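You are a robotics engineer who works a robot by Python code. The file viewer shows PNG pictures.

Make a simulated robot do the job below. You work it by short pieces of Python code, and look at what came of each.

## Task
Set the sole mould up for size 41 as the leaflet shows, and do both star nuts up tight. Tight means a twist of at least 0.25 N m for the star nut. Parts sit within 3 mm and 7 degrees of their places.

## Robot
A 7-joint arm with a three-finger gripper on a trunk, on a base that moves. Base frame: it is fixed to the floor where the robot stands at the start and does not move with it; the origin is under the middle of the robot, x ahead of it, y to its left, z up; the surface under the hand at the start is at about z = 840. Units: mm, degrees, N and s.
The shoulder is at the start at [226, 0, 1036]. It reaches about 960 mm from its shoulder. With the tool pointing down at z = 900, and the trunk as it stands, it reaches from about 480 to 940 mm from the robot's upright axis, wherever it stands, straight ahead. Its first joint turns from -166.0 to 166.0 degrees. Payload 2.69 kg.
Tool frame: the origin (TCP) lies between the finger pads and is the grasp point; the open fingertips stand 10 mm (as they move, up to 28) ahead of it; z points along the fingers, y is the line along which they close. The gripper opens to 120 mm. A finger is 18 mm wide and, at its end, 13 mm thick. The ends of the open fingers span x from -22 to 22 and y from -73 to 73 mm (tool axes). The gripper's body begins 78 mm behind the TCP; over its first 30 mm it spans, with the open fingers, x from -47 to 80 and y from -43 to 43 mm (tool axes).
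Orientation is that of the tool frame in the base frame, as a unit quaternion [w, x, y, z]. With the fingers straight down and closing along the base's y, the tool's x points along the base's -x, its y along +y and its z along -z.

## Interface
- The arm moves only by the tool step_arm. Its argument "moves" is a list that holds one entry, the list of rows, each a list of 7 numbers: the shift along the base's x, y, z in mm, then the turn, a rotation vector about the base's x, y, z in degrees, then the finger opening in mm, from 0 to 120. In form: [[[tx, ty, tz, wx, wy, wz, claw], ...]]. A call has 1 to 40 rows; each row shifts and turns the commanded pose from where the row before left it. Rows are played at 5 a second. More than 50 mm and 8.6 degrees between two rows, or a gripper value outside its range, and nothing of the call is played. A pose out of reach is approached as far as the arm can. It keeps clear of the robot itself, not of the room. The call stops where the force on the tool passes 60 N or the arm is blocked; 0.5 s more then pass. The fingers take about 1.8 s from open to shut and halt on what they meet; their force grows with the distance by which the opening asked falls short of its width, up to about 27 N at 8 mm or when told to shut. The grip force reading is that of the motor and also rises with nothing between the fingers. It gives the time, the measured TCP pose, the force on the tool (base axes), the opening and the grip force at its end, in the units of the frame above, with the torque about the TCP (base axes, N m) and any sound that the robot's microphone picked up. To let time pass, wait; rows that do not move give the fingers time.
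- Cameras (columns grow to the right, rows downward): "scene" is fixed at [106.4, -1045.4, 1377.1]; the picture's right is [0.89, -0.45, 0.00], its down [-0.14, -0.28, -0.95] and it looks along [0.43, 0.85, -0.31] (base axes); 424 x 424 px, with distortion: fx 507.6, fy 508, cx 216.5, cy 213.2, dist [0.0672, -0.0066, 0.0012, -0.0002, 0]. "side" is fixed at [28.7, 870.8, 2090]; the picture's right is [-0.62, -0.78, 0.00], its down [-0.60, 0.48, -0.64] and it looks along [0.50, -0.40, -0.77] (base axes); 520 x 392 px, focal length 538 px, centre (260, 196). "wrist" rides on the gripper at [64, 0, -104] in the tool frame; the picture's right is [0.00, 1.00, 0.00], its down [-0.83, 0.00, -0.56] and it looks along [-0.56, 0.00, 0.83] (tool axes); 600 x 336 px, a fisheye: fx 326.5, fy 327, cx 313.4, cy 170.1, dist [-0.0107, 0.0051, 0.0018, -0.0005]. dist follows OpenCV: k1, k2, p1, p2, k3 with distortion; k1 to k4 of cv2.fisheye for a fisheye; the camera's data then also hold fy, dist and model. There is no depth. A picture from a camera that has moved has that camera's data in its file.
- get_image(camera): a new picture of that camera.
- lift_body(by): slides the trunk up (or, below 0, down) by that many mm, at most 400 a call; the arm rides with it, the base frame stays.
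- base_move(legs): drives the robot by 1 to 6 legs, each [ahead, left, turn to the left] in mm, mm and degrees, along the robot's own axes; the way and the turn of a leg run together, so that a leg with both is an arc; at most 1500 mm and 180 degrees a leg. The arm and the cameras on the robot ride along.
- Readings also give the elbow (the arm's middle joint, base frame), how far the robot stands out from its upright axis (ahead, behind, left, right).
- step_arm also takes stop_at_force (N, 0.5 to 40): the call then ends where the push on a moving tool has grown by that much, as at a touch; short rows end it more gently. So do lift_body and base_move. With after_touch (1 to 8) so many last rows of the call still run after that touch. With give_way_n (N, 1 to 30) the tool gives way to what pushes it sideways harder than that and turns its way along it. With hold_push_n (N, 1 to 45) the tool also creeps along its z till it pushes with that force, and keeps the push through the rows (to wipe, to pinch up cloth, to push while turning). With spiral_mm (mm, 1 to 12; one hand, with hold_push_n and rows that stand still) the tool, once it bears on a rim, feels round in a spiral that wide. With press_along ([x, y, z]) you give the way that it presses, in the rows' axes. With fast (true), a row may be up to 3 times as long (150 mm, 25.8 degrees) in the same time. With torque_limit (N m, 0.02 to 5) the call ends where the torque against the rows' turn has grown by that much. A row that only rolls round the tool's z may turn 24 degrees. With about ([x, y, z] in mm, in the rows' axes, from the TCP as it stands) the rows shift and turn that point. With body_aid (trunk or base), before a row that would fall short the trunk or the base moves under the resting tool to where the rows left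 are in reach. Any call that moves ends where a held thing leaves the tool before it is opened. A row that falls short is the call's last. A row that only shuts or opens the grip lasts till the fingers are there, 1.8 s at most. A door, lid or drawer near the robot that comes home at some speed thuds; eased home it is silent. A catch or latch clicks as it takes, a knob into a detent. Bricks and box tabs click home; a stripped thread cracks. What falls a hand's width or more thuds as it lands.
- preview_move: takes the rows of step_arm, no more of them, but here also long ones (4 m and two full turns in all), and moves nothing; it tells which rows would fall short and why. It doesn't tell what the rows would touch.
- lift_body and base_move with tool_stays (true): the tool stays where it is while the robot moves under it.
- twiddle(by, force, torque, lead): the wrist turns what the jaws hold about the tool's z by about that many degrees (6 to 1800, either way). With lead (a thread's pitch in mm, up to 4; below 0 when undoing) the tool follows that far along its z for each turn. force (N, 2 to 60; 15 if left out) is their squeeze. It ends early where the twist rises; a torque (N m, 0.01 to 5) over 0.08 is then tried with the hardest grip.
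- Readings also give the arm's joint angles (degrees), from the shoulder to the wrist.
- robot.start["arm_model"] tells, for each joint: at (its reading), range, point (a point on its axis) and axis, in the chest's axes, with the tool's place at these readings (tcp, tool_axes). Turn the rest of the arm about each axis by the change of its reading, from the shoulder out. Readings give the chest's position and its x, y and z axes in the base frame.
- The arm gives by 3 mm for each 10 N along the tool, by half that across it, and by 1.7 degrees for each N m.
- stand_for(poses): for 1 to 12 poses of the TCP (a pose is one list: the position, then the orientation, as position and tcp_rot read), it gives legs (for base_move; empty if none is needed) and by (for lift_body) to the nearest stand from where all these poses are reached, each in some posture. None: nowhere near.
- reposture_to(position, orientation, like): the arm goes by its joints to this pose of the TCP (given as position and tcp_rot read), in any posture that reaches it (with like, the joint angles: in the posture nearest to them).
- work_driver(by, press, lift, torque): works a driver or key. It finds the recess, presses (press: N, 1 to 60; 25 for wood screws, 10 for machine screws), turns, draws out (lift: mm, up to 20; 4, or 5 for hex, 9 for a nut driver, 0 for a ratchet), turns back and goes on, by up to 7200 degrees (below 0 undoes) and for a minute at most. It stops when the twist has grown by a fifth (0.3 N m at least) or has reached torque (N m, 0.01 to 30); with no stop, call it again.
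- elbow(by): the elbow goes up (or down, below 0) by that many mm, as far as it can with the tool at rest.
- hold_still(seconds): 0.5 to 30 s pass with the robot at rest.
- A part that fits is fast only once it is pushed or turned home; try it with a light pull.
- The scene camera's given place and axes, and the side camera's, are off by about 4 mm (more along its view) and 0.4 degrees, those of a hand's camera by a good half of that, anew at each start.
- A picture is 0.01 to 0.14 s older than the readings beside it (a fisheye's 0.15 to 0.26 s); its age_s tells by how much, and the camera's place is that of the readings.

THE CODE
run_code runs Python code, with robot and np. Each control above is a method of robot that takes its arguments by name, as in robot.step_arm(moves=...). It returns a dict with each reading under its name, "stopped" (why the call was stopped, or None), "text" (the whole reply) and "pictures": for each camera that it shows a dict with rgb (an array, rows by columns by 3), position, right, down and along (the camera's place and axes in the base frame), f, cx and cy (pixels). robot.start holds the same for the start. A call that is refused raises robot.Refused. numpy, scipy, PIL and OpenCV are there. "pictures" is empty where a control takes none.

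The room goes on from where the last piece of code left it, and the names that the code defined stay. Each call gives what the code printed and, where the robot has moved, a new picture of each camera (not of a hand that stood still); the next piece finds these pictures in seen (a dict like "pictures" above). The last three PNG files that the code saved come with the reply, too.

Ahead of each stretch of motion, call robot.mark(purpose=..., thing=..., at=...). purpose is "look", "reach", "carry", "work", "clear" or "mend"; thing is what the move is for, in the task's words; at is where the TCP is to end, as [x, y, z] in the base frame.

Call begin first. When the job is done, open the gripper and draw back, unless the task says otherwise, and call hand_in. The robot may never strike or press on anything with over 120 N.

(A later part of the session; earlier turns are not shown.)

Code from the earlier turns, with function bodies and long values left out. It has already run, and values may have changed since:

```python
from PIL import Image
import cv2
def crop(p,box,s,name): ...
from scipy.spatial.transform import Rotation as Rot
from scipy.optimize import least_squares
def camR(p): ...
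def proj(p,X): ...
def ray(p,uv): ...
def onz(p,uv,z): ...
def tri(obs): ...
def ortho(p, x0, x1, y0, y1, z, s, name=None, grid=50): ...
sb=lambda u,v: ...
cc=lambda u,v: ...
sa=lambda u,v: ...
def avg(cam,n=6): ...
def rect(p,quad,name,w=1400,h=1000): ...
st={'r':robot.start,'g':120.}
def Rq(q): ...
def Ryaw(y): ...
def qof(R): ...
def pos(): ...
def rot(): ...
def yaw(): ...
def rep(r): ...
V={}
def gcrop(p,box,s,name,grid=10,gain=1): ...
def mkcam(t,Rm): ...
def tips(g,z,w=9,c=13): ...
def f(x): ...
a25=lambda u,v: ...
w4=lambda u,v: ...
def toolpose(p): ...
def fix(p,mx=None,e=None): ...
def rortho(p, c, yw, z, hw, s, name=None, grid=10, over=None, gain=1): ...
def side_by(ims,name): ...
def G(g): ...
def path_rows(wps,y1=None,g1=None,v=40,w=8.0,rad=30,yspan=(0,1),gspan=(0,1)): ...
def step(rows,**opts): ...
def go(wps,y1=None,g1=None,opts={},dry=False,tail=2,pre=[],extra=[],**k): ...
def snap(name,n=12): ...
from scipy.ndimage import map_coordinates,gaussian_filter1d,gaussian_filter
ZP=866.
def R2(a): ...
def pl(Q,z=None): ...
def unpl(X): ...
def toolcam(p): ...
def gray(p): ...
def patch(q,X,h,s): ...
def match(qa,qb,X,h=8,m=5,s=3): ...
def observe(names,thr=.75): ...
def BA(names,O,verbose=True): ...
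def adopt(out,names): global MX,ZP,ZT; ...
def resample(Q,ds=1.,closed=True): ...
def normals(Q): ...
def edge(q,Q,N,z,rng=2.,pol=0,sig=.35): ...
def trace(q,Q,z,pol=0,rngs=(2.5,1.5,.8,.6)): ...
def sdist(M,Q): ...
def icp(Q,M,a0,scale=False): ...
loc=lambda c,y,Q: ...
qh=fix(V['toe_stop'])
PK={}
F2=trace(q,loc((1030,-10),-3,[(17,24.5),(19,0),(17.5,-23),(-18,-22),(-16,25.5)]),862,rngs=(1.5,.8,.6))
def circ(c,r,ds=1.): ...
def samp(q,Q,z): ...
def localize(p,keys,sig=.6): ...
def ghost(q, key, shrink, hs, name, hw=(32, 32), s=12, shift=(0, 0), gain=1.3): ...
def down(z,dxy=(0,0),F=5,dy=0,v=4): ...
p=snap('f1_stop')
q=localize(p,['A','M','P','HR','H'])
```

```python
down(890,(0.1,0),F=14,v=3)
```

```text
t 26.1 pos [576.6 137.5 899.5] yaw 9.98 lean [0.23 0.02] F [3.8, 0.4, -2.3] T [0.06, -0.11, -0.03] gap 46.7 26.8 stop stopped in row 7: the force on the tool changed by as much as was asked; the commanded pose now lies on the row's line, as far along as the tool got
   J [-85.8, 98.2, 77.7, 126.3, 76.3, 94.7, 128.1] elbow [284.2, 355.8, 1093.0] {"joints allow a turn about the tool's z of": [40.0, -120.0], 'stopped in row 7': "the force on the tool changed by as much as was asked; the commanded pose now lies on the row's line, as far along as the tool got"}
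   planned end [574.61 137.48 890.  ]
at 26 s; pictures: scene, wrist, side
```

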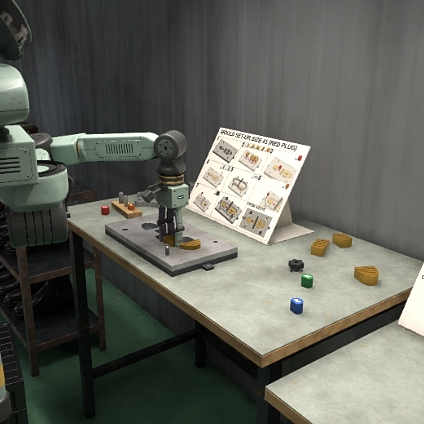

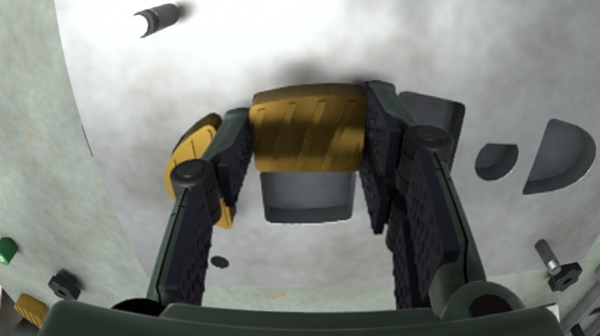

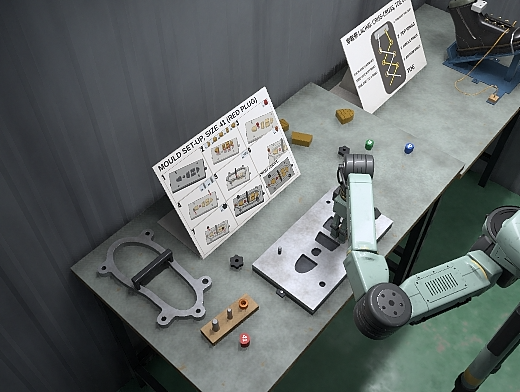

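```python
robot.mark(purpose='clear',thing='forefoot insert',at=[600,130,955])
st['cmd']=np.array([575.6,137.8,900.])
step([[.6,0,-2.5,0,0,0,35],G(53)])
go([[576.2,137.8,935],[600,130,955]],rad=15)
p=snap('f1_done'); q=localize(p,['A','M','P','HR','H'])
rortho(q,pl([-5,-50]),10,ZP+10,(50,60),10,'a.png',grid=10,over=[(PK['B']-.4*normals(PK['B']),(255,0,0))])
poses=[[1031,-9,881]+qof(Ryaw(-4)),[942,-24,881]+qof(Ryaw(36)),[937,-222,881]+qof(Ryaw(-17)),[1031,-9,950]+qof(Ryaw(-4)),list(pl([14,-27],896))+qof(Ryaw(10)),list(pl([-10,30],896))+qof(Ryaw(10)),list(pl([-12,131],896))+qof(Ryaw(190))]
print(robot.stand_for(poses=poses)['text'])
```

```text
t 26.7 pos [576.7 138.5 897.3] yaw 9.98 lean [-0.03  0.34] F [2.3, 0.4, 6.3] T [-0.02, -0.01, 0.03] gap 53.0 0.1 stop None
   J [-85.6, 98.3, 77.9, 126.3, 76.4, 94.8, 127.9] elbow [286.0, 349.8, 1095.1] {"joints allow a turn about the tool's z of": [40.0, -130.0]}
   cmd [576.2 137.8 897.5] read-cmd [ 0.5  0.7 -0.2] yaw -0.02
t 28.0 pos [598.7 130.1 952.6] yaw 9.99 lean [-0.37  0.31] F [0.6, 0.9, 0.6] T [-0.02, 0.03, 0.0] gap 53.0 0.0 stop None
   J [-81.1, 102.6, 72.8, 119.3, 70.5, 98.8, 128.5] elbow [312.8, 341.4, 1128.5] {'mean force': [0.32, -0.22, -0.35], "joints allow a turn about the tool's z of": [40.0, -70.0]}
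   cmd [600. 130. 955.] read-cmd [-1.3  0.1 -2.4] yaw -0.01
   cam-implied TCP - cmd [-2.02  1.03 -2.31] lean [-0.13  0.18]
localize n 592 rms 0.16 e [ 0.39 -0.05  0.12  0.2   0.12 -0.03] T [598.37 130.98 952.81] T-cmd [-1.63  0.98 -2.19] yaw 9.88 lean [-0.26  0.38]
legs: [[225.0, -75.0, 0.0]]
by: 0.0
at 28 s; pictures: scene, wrist, side, a.png
```

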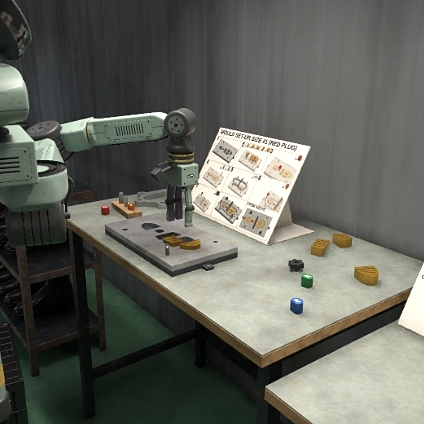

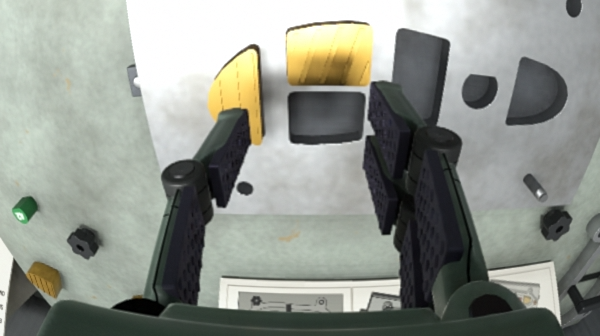

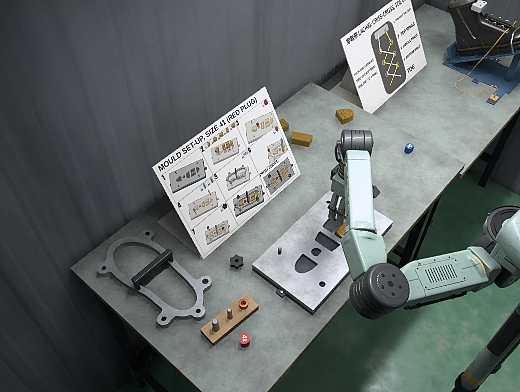

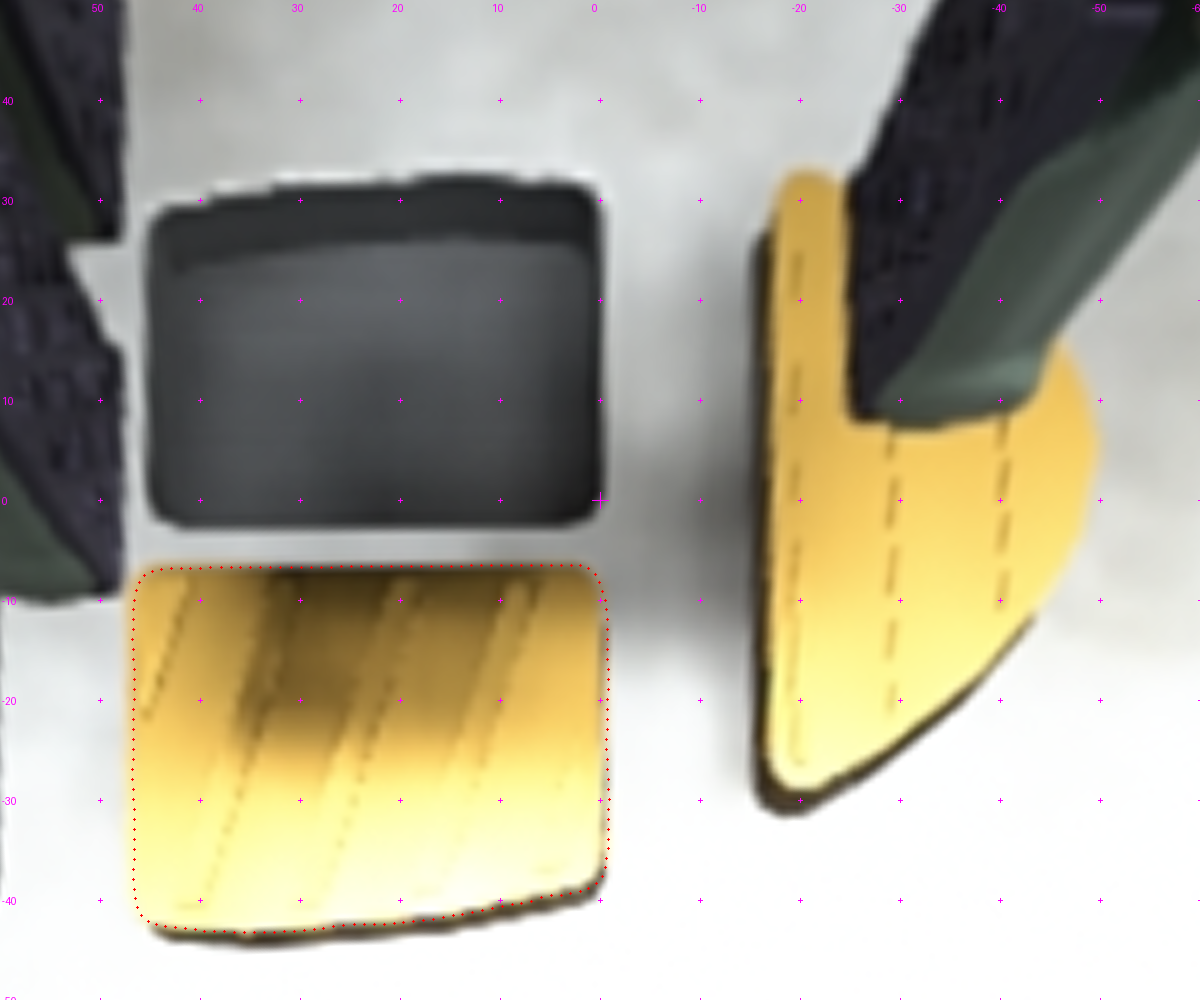

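```python
robot.mark(purpose='reach',thing='second forefoot insert',at=[1031,-9,881])
rep(robot.base_move(legs=[[115,-20,0]]))
rep(robot.hold_still(seconds=.5)); print(st['r']['robot x, y, heading'],st['r']['chest position'])
st['cmd']=pos()
p=snap('base1'); q=fix(p)
BL,BR,TL,TR=np.array([756,488,842.]),np.array([829,73,842.]),np.array([904,515,1102.]),np.array([977,99,1102.])
def leaf(q,name,u=(0,1),v=(0,1),w=1400):
    h=int(w*(v[1]-v[0])/(u[1]-u[0])/1.41)
    U,Vv=np.meshgrid(np.linspace(*u,w),np.linspace(v[1],v[0],h))
    X=BL+U[...,None]*(BR-BL)+Vv[...,None]*(TL-BL); uv=proj(q,X).astype(np.float32)
    Image.fromarray(cv2.remap(q['rgb'],uv[...,0],uv[...,1],cv2.INTER_CUBIC)).save(name)
leaf(q,'a.png',v=(-.05,.6),w=1600)
```

```text
t 29.5 pos [714.8 110.6 952.1] yaw 10.10 lean [-0.26  0.32] F [0.1, -1.1, -0.4] T [-0.01, 0.01, -0.01] gap 53.0 0.1 stop None
   J [-81.2, 102.6, 72.8, 119.4, 70.6, 98.7, 128.5] elbow [424.6, 320.0, 1123.0] 
t 30.0 pos [714.9 110.6 952.5] yaw 10.10 lean [-0.26  0.32] F [-0.1, 0.0, 0.1] T [0.01, -0.02, -0.05] gap 53.0 0.0 stop None
   J [-81.2, 102.6, 72.8, 119.4, 70.6, 98.7, 128.5] elbow [428.3, 320.7, 1125.1] {'mean force': [0.34, 0.28, 0.07]}
[115.8, -23.2, 0.0] [241.3, -20.0, 1035.2]
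   cam-implied TCP - cmd [-2.11  1.05  1.78] lean [-0.16  0.26]
at 30 s; pictures: scene, wrist, side, a.png
```

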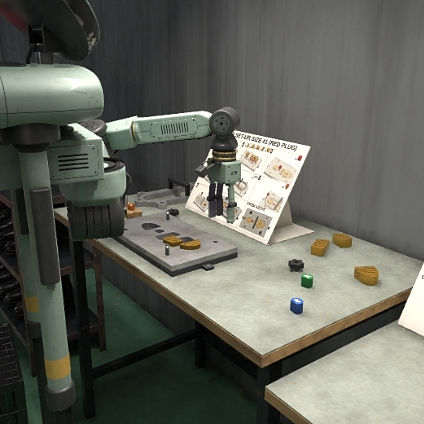

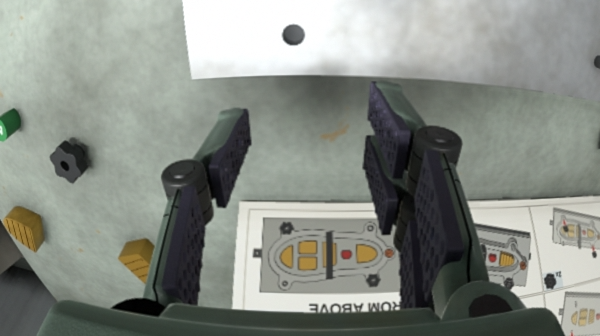

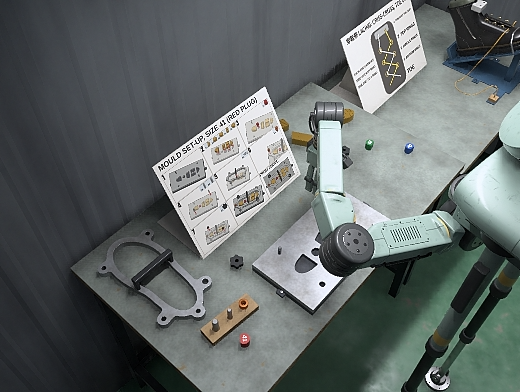

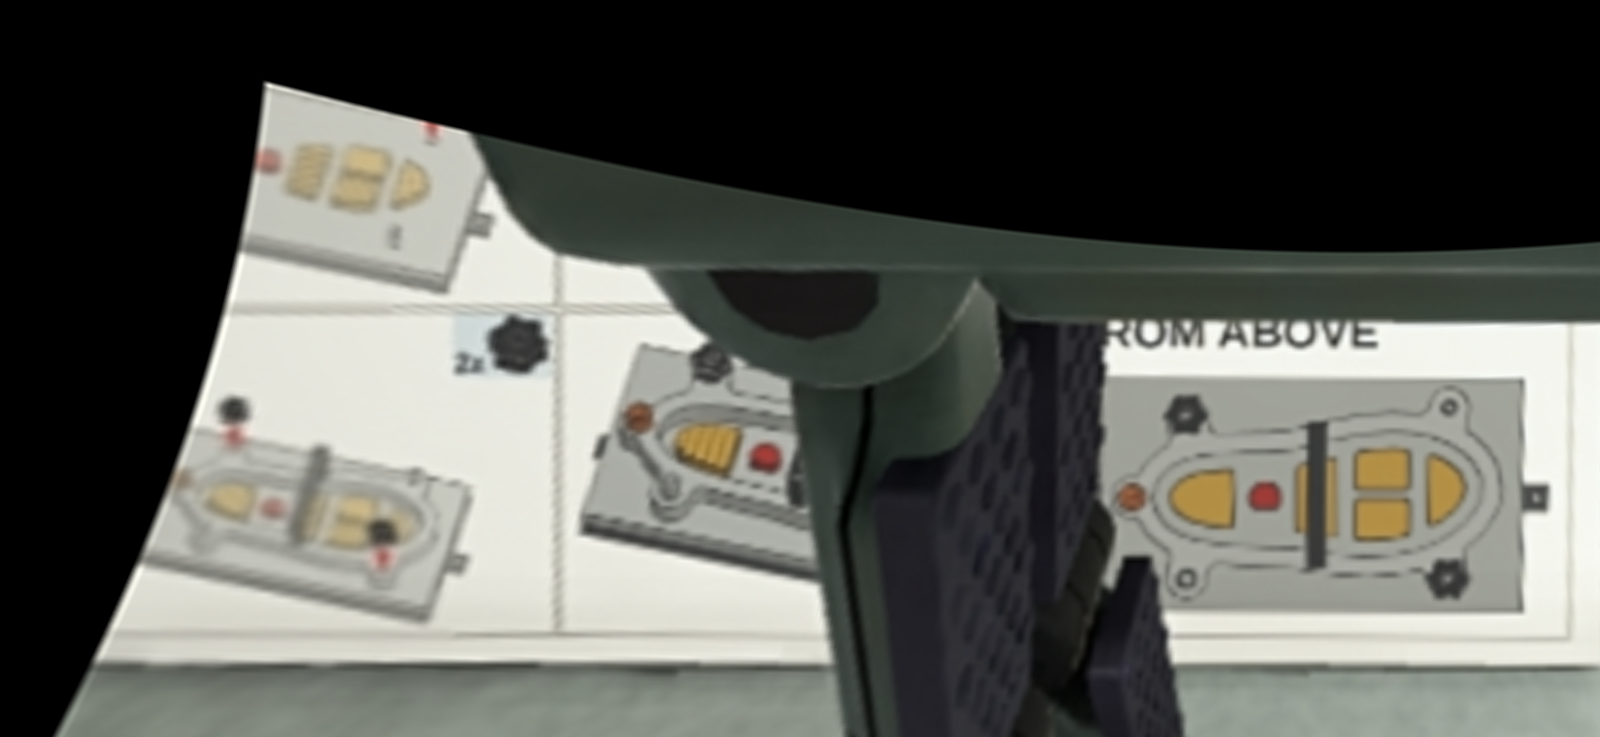

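```python
st['cmd']=np.array([713.8,111,952.8])
c=F2.mean(0); print(c)
go([[820,-18,950],[1030,-10,945],[1030,-10,920]],-5.5,64,yspan=(0,.8),rad=50)
p=snap('f2_pre'); q=fix(p)
F2=trace(q,F2,862,rngs=(2.5,1.5,.8,.6))
for k,a in (('B',195),('A',15)):
    x,r,Q=icp(F2,PK[k],a); print(k,x,r)
def bbc(Q,y): U=Q@R2(y); print('size',U.max(0)-U.min(0)); return R2(y)@((U.min(0)+U.max(0))/2)
print(bbc(F2,10-x[2]),10-x[2],q['T'])
rortho(q,(1030,-10),-5.5,862,(30,32),12,'a.png',over=[(F2,(255,0,0))])
```

```text
[1030.39   -9.52]
t 32.8 pos [1028.8   -7.9  919.8] yaw -5.62 lean [-0.09  0.46] F [-0.1, -0.9, 0.6] T [0.01, -0.02, 0.01] gap 63.9 0.2 stop None
   J [-21.4, 100.4, 89.9, 40.8, 83.5, 98.2, 165.9] elbow [681.6, 77.4, 1101.7] {'mean force': [0.26, 0.14, -0.07], "joints allow a turn about the tool's z of": [0.0, -340.0]}
   cmd [1030.  -10.  920.] read-cmd [-1.2  2.1 -0.2] yaw -0.12
   cam-implied TCP - cmd [-1.11  0.91 -0.98] lean [-0.05  0.29]
B [ -0.02  -0.16 196.05  -0.54] 0.22517557370235752
A [-0.05  0.12 15.59 -0.6 ] 0.15469913377064284
size [36.18 47.32]
[1028.48  -10.43] -5.5896804072678155 [1028.89   -9.09  919.02]
at 33 s; pictures: scene, wrist, side, a.png
```

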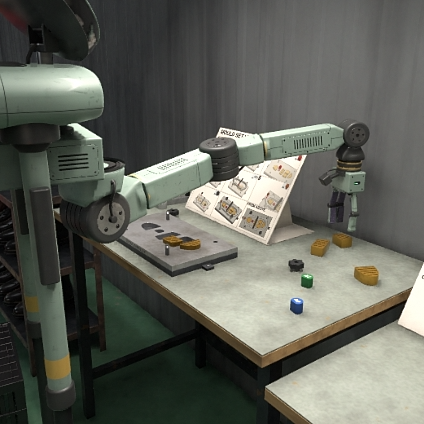

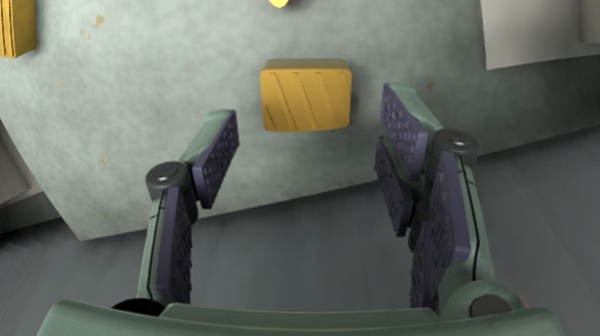

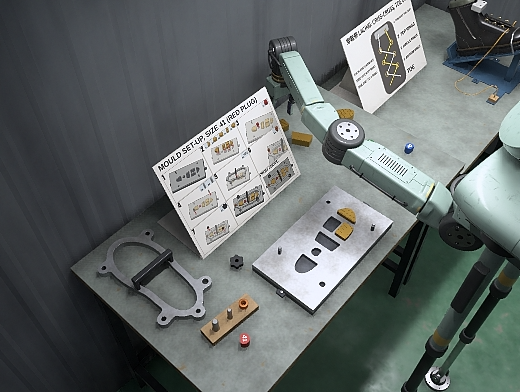

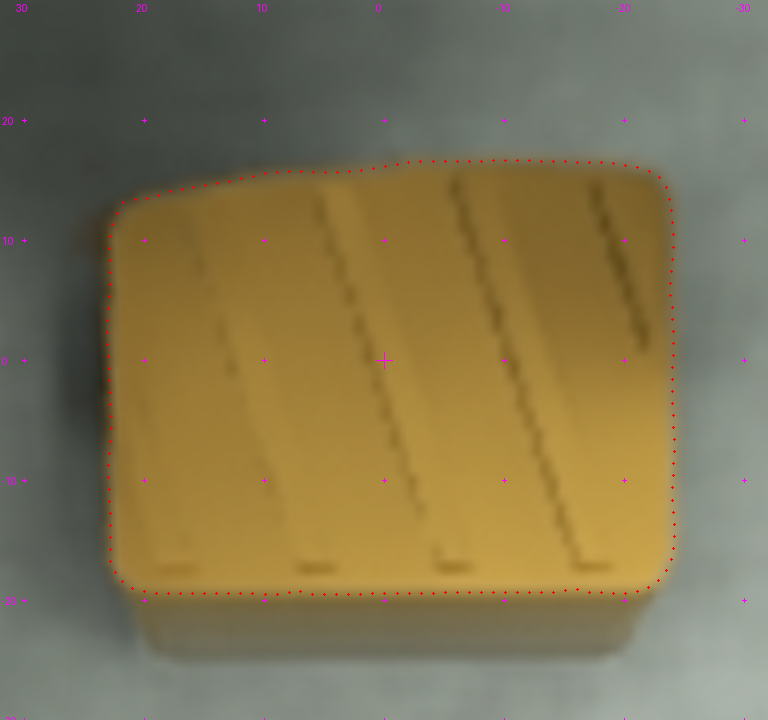

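```python
go([[1029.6,-11.3,900],[1029.6,-11.3,882.3]],-5.5,58,v=20,tail=0,extra=[G(35)],yspan=(0,.6))
assert 45<st['r']['finger_gap']<50
T=pl([14.2,-26.9])+[1.2,-1,0]
robot.mark(purpose='carry',thing='second forefoot insert',at=[619,146,898])
go([[1029.6,-11.3,945],[820,-18,948],[T[0],T[1],948],[T[0],T[1],927]],10,yspan=(.1,.8),rad=40)
p=snap('f2_hover'); q=localize(p,['M','P','HR','H','A'])
ghost(q,'A',.4,(-19.5,-43.5),'a.png')
```

```text
t 34.9 pos [1029.3   -9.1  881.9] yaw -5.73 lean [-0.1   0.23] F [-0.2, -0.4, -0.3] T [-0.01, 0.02, -0.02] gap 47.1 27.5 stop None
   J [-22.8, 97.6, 90.8, 44.0, 84.4, 95.1, 164.4] elbow [679.7, 88.7, 1084.4] {"joints allow a turn about the tool's z of": [0.0, -340.0]}
   cmd [1029.6  -11.3  882.3] read-cmd [-0.3  2.2 -0.4] yaw -0.23
t 38.7 pos [620.3 146.5 927.9] yaw 9.76 lean [-0.27  0.44] F [0.6, -0.9, -3.3] T [-0.01, 0.01, 0.01] gap 47.1 26.2 stop None
   J [-99.2, 100.5, 71.2, 133.5, 69.6, 96.4, 133.3] elbow [316.3, 331.4, 1111.3] {'mean force': [0.08, 0.11, -3.61], "joints allow a turn about the tool's z of": [40.0, -70.0]}
   cmd [619.86 144.97 927.  ] read-cmd [0.44 1.53 0.9 ] yaw -0.24
   cam-implied TCP - cmd [-1.14  1.81 -0.41] lean [-0.35  0.35]
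localize n 417 rms 0.13 e [ 1.45  0.81  0.1   0.03 -0.09 -0.1 ] T [620.16 147.59 926.69] T-cmd [ 0.3   2.62 -0.31] yaw 9.67 lean [-0.26  0.39]
at 39 s; pictures: scene, wrist, side, a.png
```

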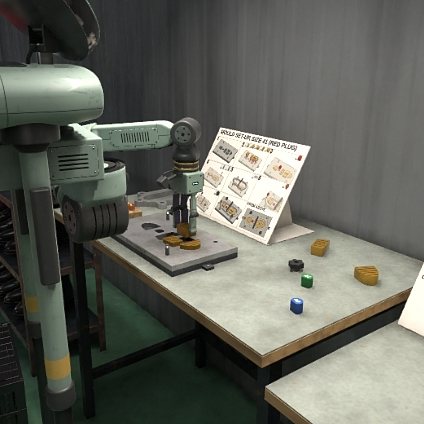

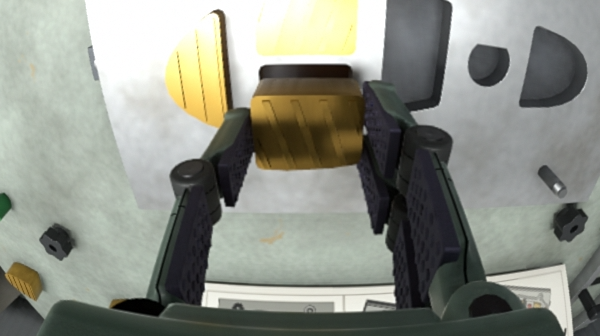

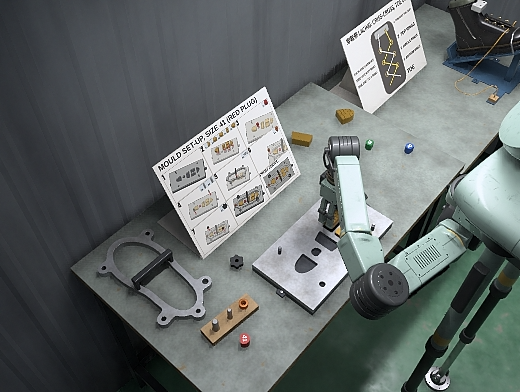

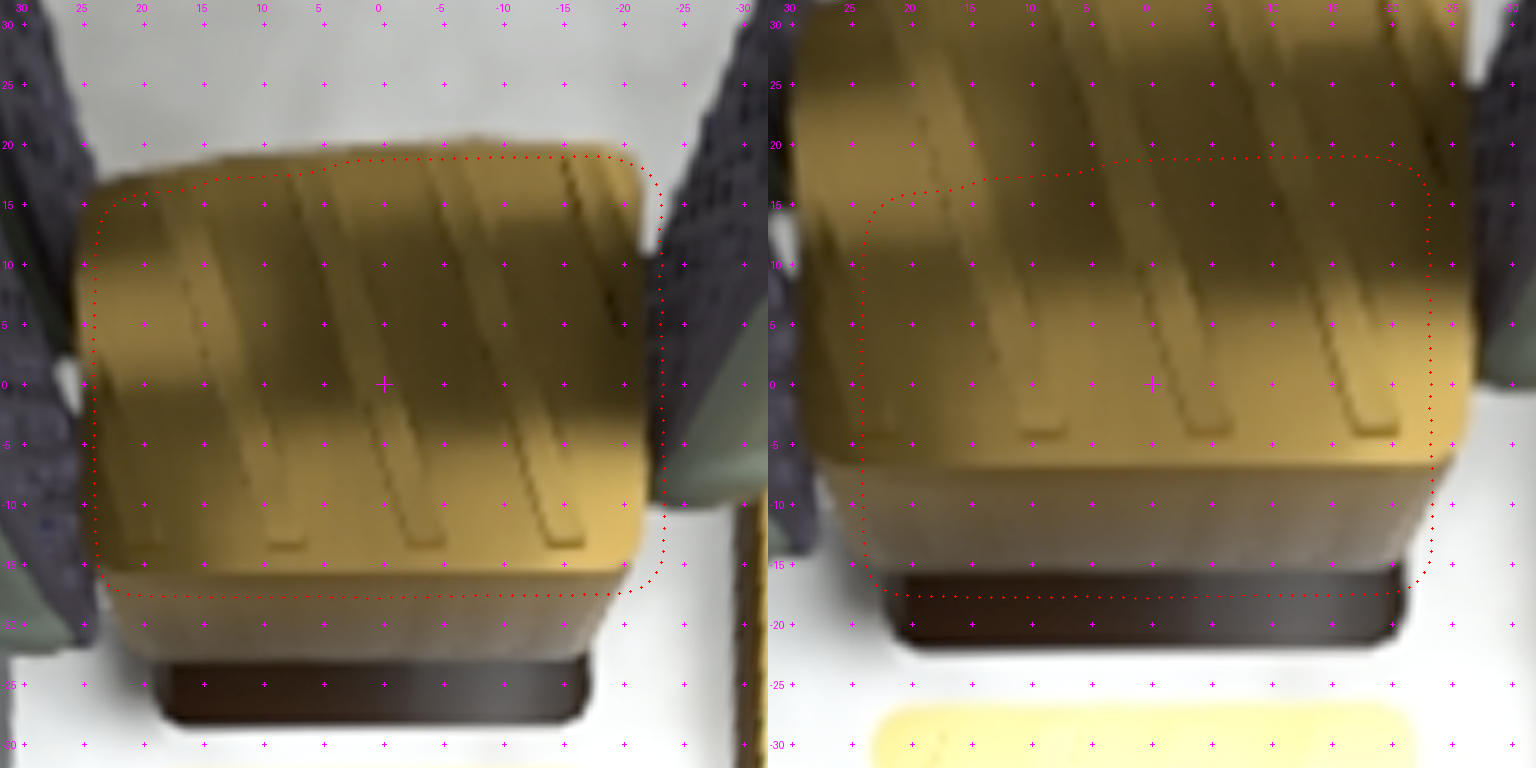

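```python
down(895.5,R2(10)@[-1.75,-1.45],F=13,dy=.3)
```

```text
t 40.6 pos [619.6 145.1 897.9] yaw 10.21 lean [0.08 0.35] F [6.9, 2.8, 3.3] T [-0.05, -0.13, -0.11] gap 47.1 26.9 stop None
   J [-99.6, 98.6, 75.1, 135.7, 73.8, 94.3, 132.0] elbow [313.4, 335.9, 1097.2] {"joints allow a turn about the tool's z of": [40.0, -100.0]}
   cmd [618.38 143.24 895.5 ] read-cmd [1.22 1.86 2.4 ] yaw -0.09
at 41 s; pictures: scene, wrist, side
```

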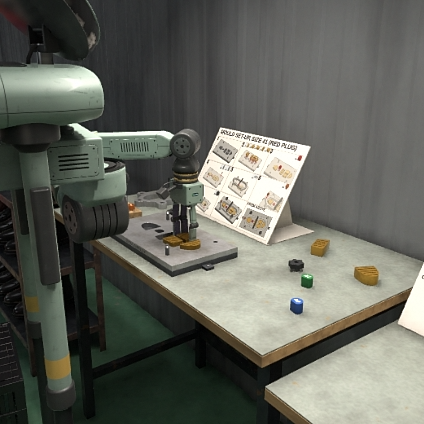

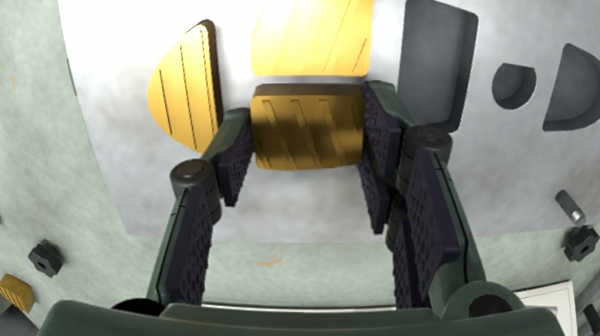

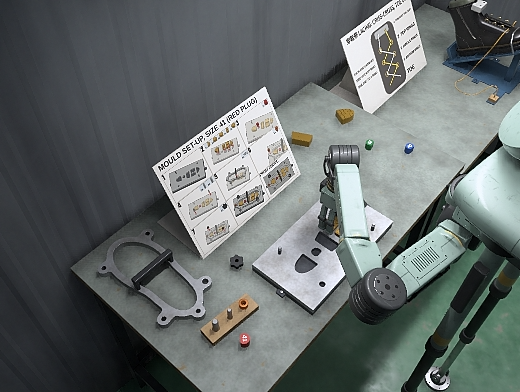

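```python
p=snap('f2_seat'); q=localize(p,['M','P','H'])
robot.mark(purpose='clear',thing='second forefoot insert',at=[619,146,945])
step([[1,.4,2,0,0,0,35],G(53)])
st['cmd']+=[0,1.8,.3]
robot.mark(purpose='reach',thing='waist insert',at=[941,-24,882])
c=st['cmd']
go([[c[0],c[1],945],[820,-22,945],[941.5,-24.3,945],[941.5,-24.3,920]],35.5,53,yspan=(.12,.85),rad=30)
p=snap('m_pre'); q=fix(p)
Mi=trace(q,(PK['M']-PK['M'].mean(0))@R2(25.3).T+[941.5,-24.5],862,rngs=(3,2,1.2,.8,.6))
x,r,Q=icp(Mi,PK['M'],-25); print(x,r,bbc(Mi,10-x[2]),10-x[2],q['T'])
rortho(q,(941,-24),35.5,862,(45,30),10,'a.png',over=[(Mi,(255,0,0))])
rortho(q,(937,-222),-17,862,(40,40),10,'b.png')
```

```text
cam-implied TCP - cmd [0.74 1.11 4.16] lean [0.09 0.26]
localize n 326 rms 0.12 e [-0.68  1.27  0.62  0.32  0.11  0.05] T [618.45 145.62 900.27] T-cmd [0.06 2.37 4.77] yaw 10.21 lean [-0.02  0.58]
t 41.3 pos [616.6 144.7 899.2] yaw 10.21 lean [0.08 0.35] F [-0.5, 0.0, 0.1] T [0.0, 0.0, -0.02] gap 52.3 0.1 stop None
   J [-99.8, 98.5, 74.9, 136.1, 73.7, 94.2, 131.9] elbow [313.8, 334.9, 1097.9] {"joints allow a turn about the tool's z of": [40.0, -100.0]}
   cmd [619.38 143.64 897.5 ] read-cmd [-2.78  1.06  1.7 ] yaw -0.09
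t 44.4 pos [939.1 -27.5 918.8] yaw 35.38 lean [-0.29  0.15] F [0.4, -0.2, -0.2] T [-0.01, -0.02, 0.0] gap 52.9 0.1 stop None
   J [-37.8, 104.5, 90.3, 75.6, 75.8, 93.6, 106.5] elbow [636.2, 169.6, 1121.2] {'mean force': [-0.59, -0.42, -0.35], "joints allow a turn about the tool's z of": [60.0, -280.0]}
   cmd [941.5 -24.3 920. ] read-cmd [-2.4 -3.2 -1.2] yaw -0.12
   cam-implied TCP - cmd [-2.   -4.37  0.2 ] lean [-0.26  0.04]
size [70.58 34.88]
[ -0.12  -0.   -25.55  -0.28] 0.12220713570788554 [942.06 -24.45] 35.55075400392941 [939.5  -28.67 920.2 ]
at 44 s; pictures: scene, wrist, side, a.png, b.png
```

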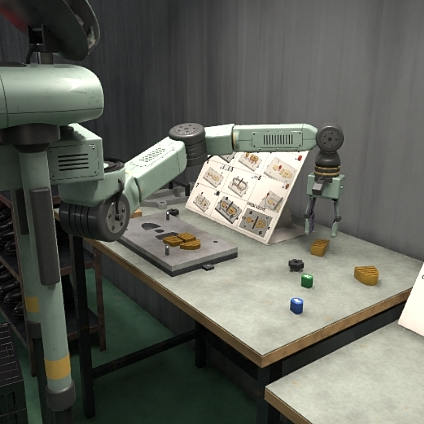

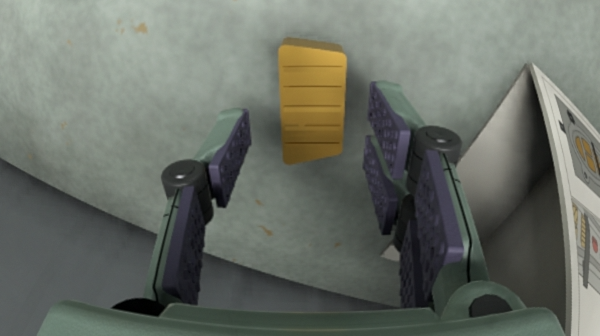

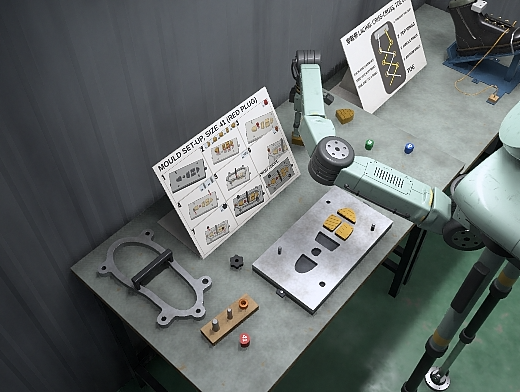

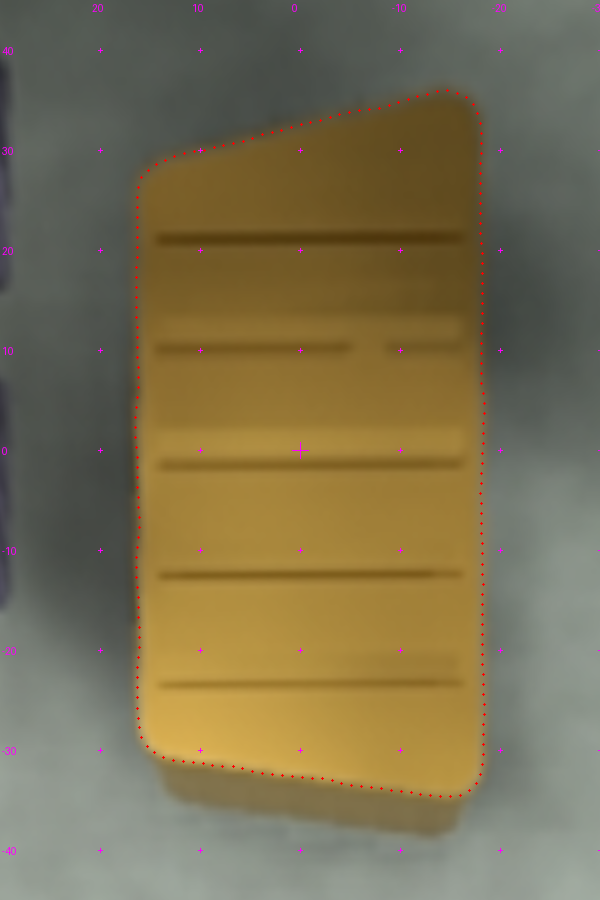

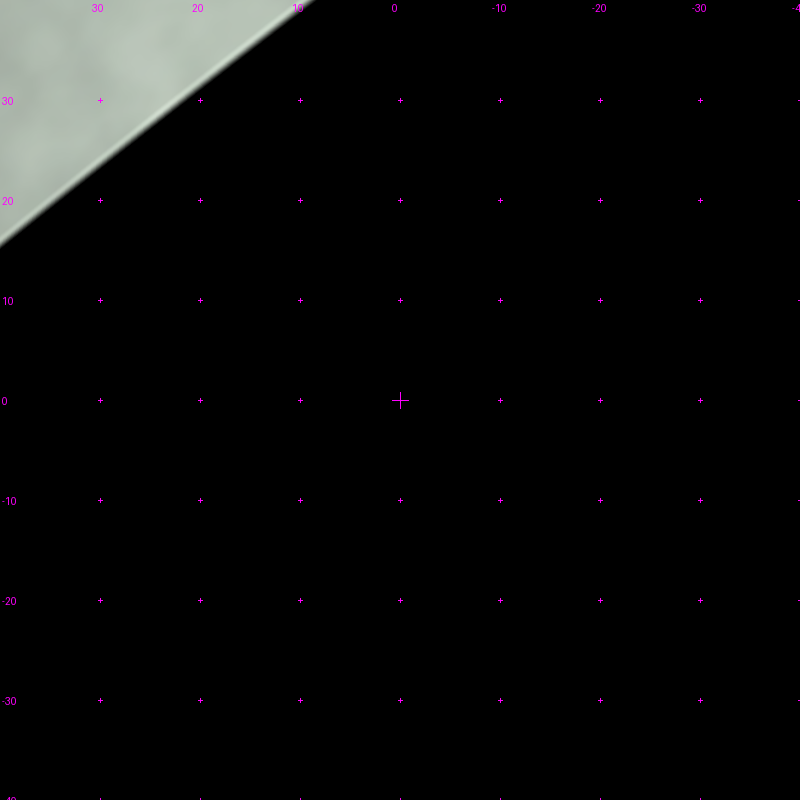

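```python
st['cmd']=np.array([939.5,-28.5,919.6])
go([[942,-24.4,900],[942,-24.4,882.2]],35.65,46,v=20,tail=0,extra=[G(22)],yspan=(0,.6))
assert 32<st['r']['finger_gap']<37
T=pl([-10.5,30.5])+[-1,-1,0]
robot.mark(purpose='carry',thing='waist insert',at=[584,198,898])
go([[942,-24.4,945],[820,-22,948],[T[0],T[1],948],[T[0],T[1],917.5]],10.2,yspan=(.1,.8),rad=30)
p=snap('m_hover'); q=localize(p,['M','P','HR','H','HL'])
ghost(q,'M',.4,(-20,-44),'a.png',hw=(42,26),s=11)
rortho(q,pl([-5,-50]),10,ZP+10,(50,60),8,'b.png',grid=10,over=[(PK[k]-.4*normals(PK[k]),(255,0,0)) for k in 'AB'])
```

```text
t 46.2 pos [941.1 -21.4 882.5] yaw 35.28 lean [-0.29  0.15] F [-0.6, -0.8, -0.4] T [-0.03, -0.02, 0.01] gap 33.8 26.5 stop None
   J [-38.5, 101.8, 92.3, 76.7, 77.9, 90.8, 106.7] elbow [640.1, 174.1, 1105.3] {"joints allow a turn about the tool's z of": [60.0, -290.0]}
   cmd [942.  -24.4 882.2] read-cmd [-0.9  3.   0.3] yaw -0.37
t 49.7 pos [584.  200.3 915.7] yaw 9.98 lean [-0.06  0.69] F [-0.3, 0.2, -4.1] T [0.01, -0.02, 0.0] gap 33.8 27.4 stop None
   J [-109.4, 97.3, 71.7, 133.9, 72.5, 98.2, 143.1] elbow [250.7, 326.8, 1090.5] {'mean force': [-0.18, 0.07, -4.82], "joints allow a turn about the tool's z of": [30.0, -90.0]}
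   cmd [583.36 197.21 917.5 ] read-cmd [ 0.64  3.09 -1.8 ] yaw -0.22
   cam-implied TCP - cmd [1.65 2.59 0.7 ] lean [-0.2   0.54]
localize n 261 rms 0.14 e [-1.17  0.3  -1.25  0.06  0.   -0.08] T [583.85 200.11 916.95] T-cmd [ 0.49  2.9  -0.55] yaw 10.05 lean [-0.2  0.6]
at 50 s; pictures: scene, wrist, side, a.png, b.png
```

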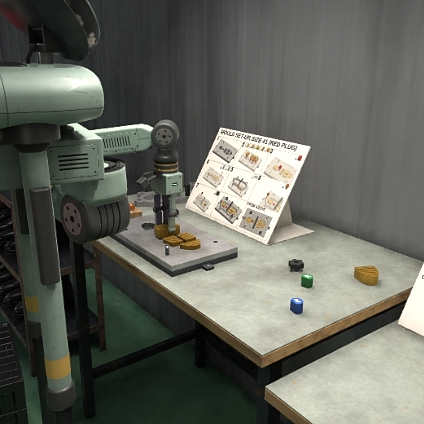

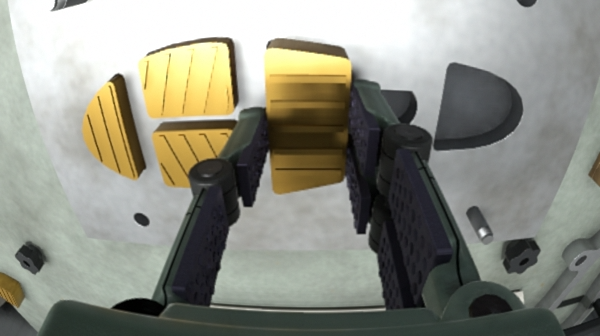

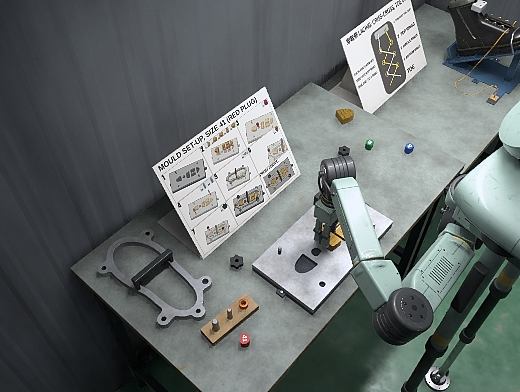

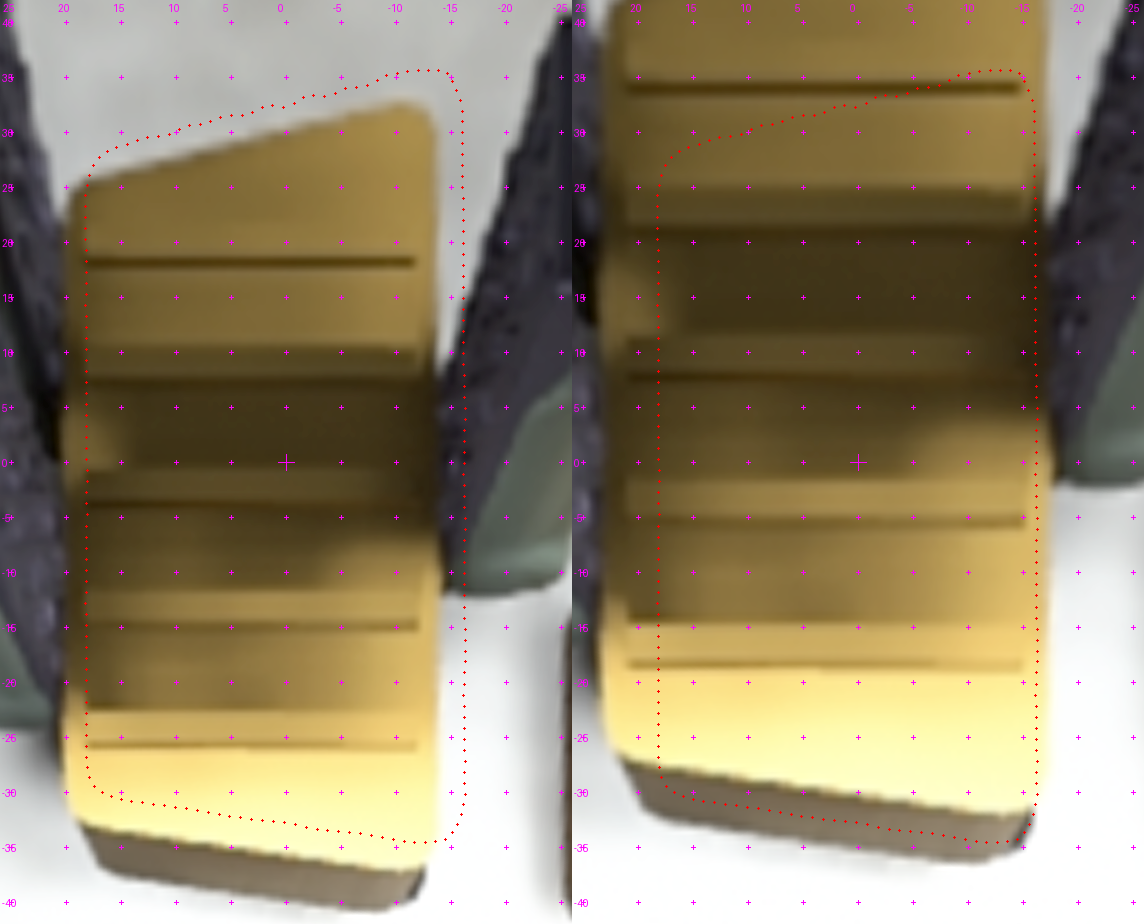

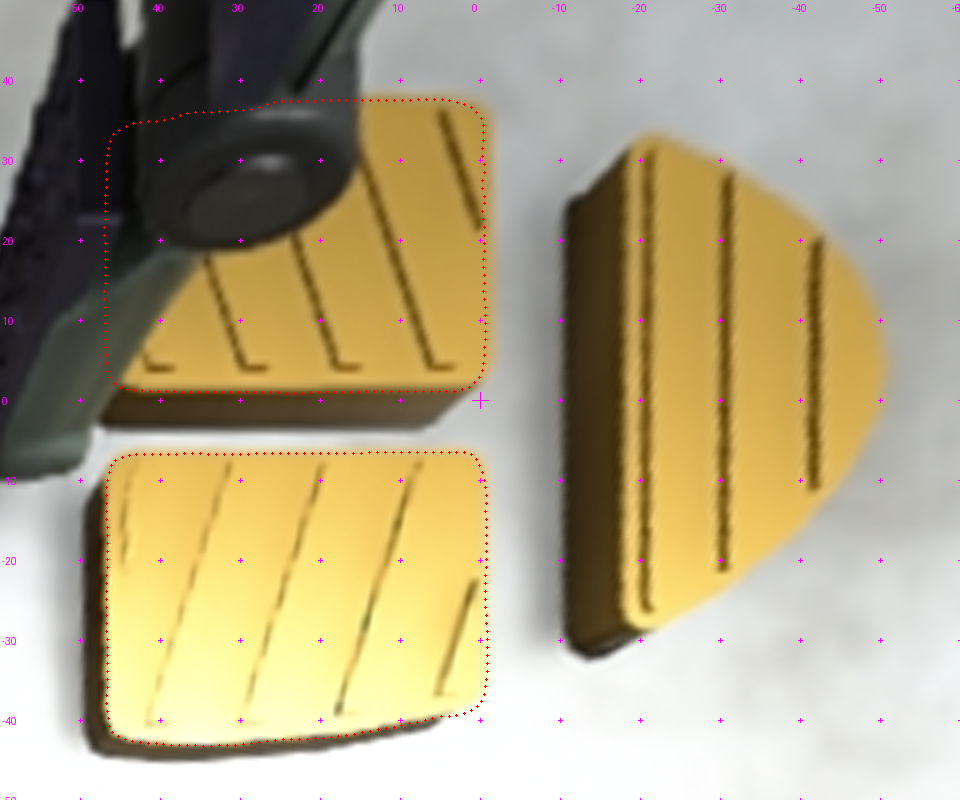

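```python
rep(robot.hold_still(seconds=.7))
p=snap('m_hover2'); q=localize(p,['P','HR','H','HL'])
ghost(q,'M',.4,(-21,-45.5),'a.png',hw=(42,26),s=11,shift=(1.8,-2.3))
```

```text
t 50.4 pos [584.1 200.2 915.9] yaw 9.98 lean [-0.06  0.69] F [0.8, 0.1, -5.0] T [0.0, -0.05, 0.02] gap 33.8 27.3 stop None
   J [-109.4, 97.2, 71.7, 133.9, 72.5, 98.3, 143.1] elbow [250.7, 326.8, 1090.5] {'mean force': [-0.17, -0.26, -4.17]}
   cam-implied TCP - cmd [1.79 2.57 0.92] lean [-0.18  0.51]
localize n 261 rms 0.14 e [-1.04  0.02 -1.63  0.07 -0.   -0.1 ] T [584.11 199.81 916.79] T-cmd [ 0.75  2.6  -0.71] yaw 10.07 lean [-0.17  0.57]
at 50 s; pictures: scene, wrist, side, a.png
```

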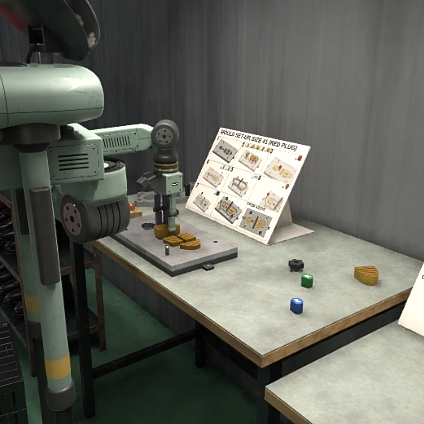

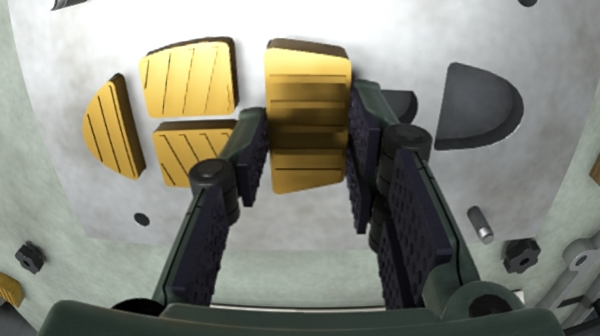

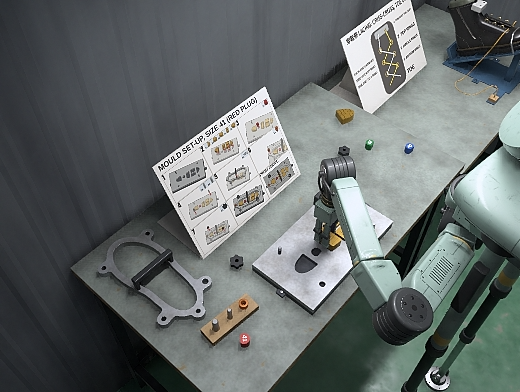

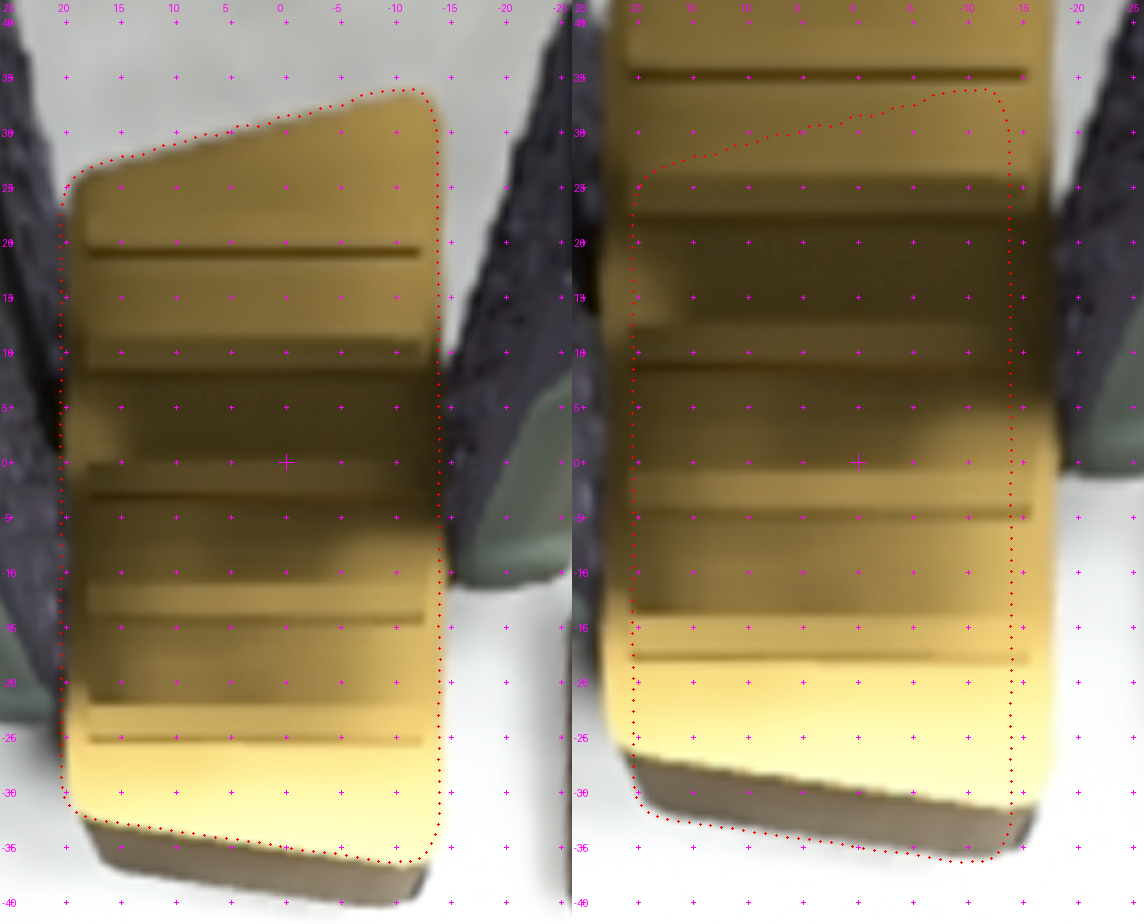

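```python
def nudge(dp,dz,dy=0):
    d=R2(10)@np.array(dp); g=st['g']
    return step([[d[0],d[1],dz,0,0,dy,g],G(g),G(g)])
nudge((1.7,-2.1),-2.5)
p=snap('m_hover3'); q=localize(p,['P','HR','H','HL'])
ghost(q,'M',.4,(-21,-45.5),'a.png',hw=(42,26),s=11)
```

```text
t 51.1 pos [586.  197.9 915.4] yaw 9.98 lean [-0.06  0.69] F [-0.1, -0.7, -4.2] T [-0.03, -0.04, -0.03] gap 33.8 26.9 stop None
   J [-109.1, 97.2, 72.0, 134.0, 72.7, 98.1, 142.7] elbow [257.7, 325.8, 1091.2] {'mean force': [0.04, 0.22, -4.76], "joints allow a turn about the tool's z of": [30.0, -90.0]}
   cmd [585.4  195.44 915.  ] read-cmd [0.6  2.46 0.4 ] yaw -0.22
   cam-implied TCP - cmd [0.9  2.36 1.45] lean [-0.15  0.57]
localize n 269 rms 0.14 e [-0.68  0.28 -1.21  0.06  0.03 -0.01] T [585.62 198.08 915.24] T-cmd [0.22 2.64 0.24] yaw 10.06 lean [-0.19  0.63]
at 51 s; pictures: scene, wrist, side, a.png
```

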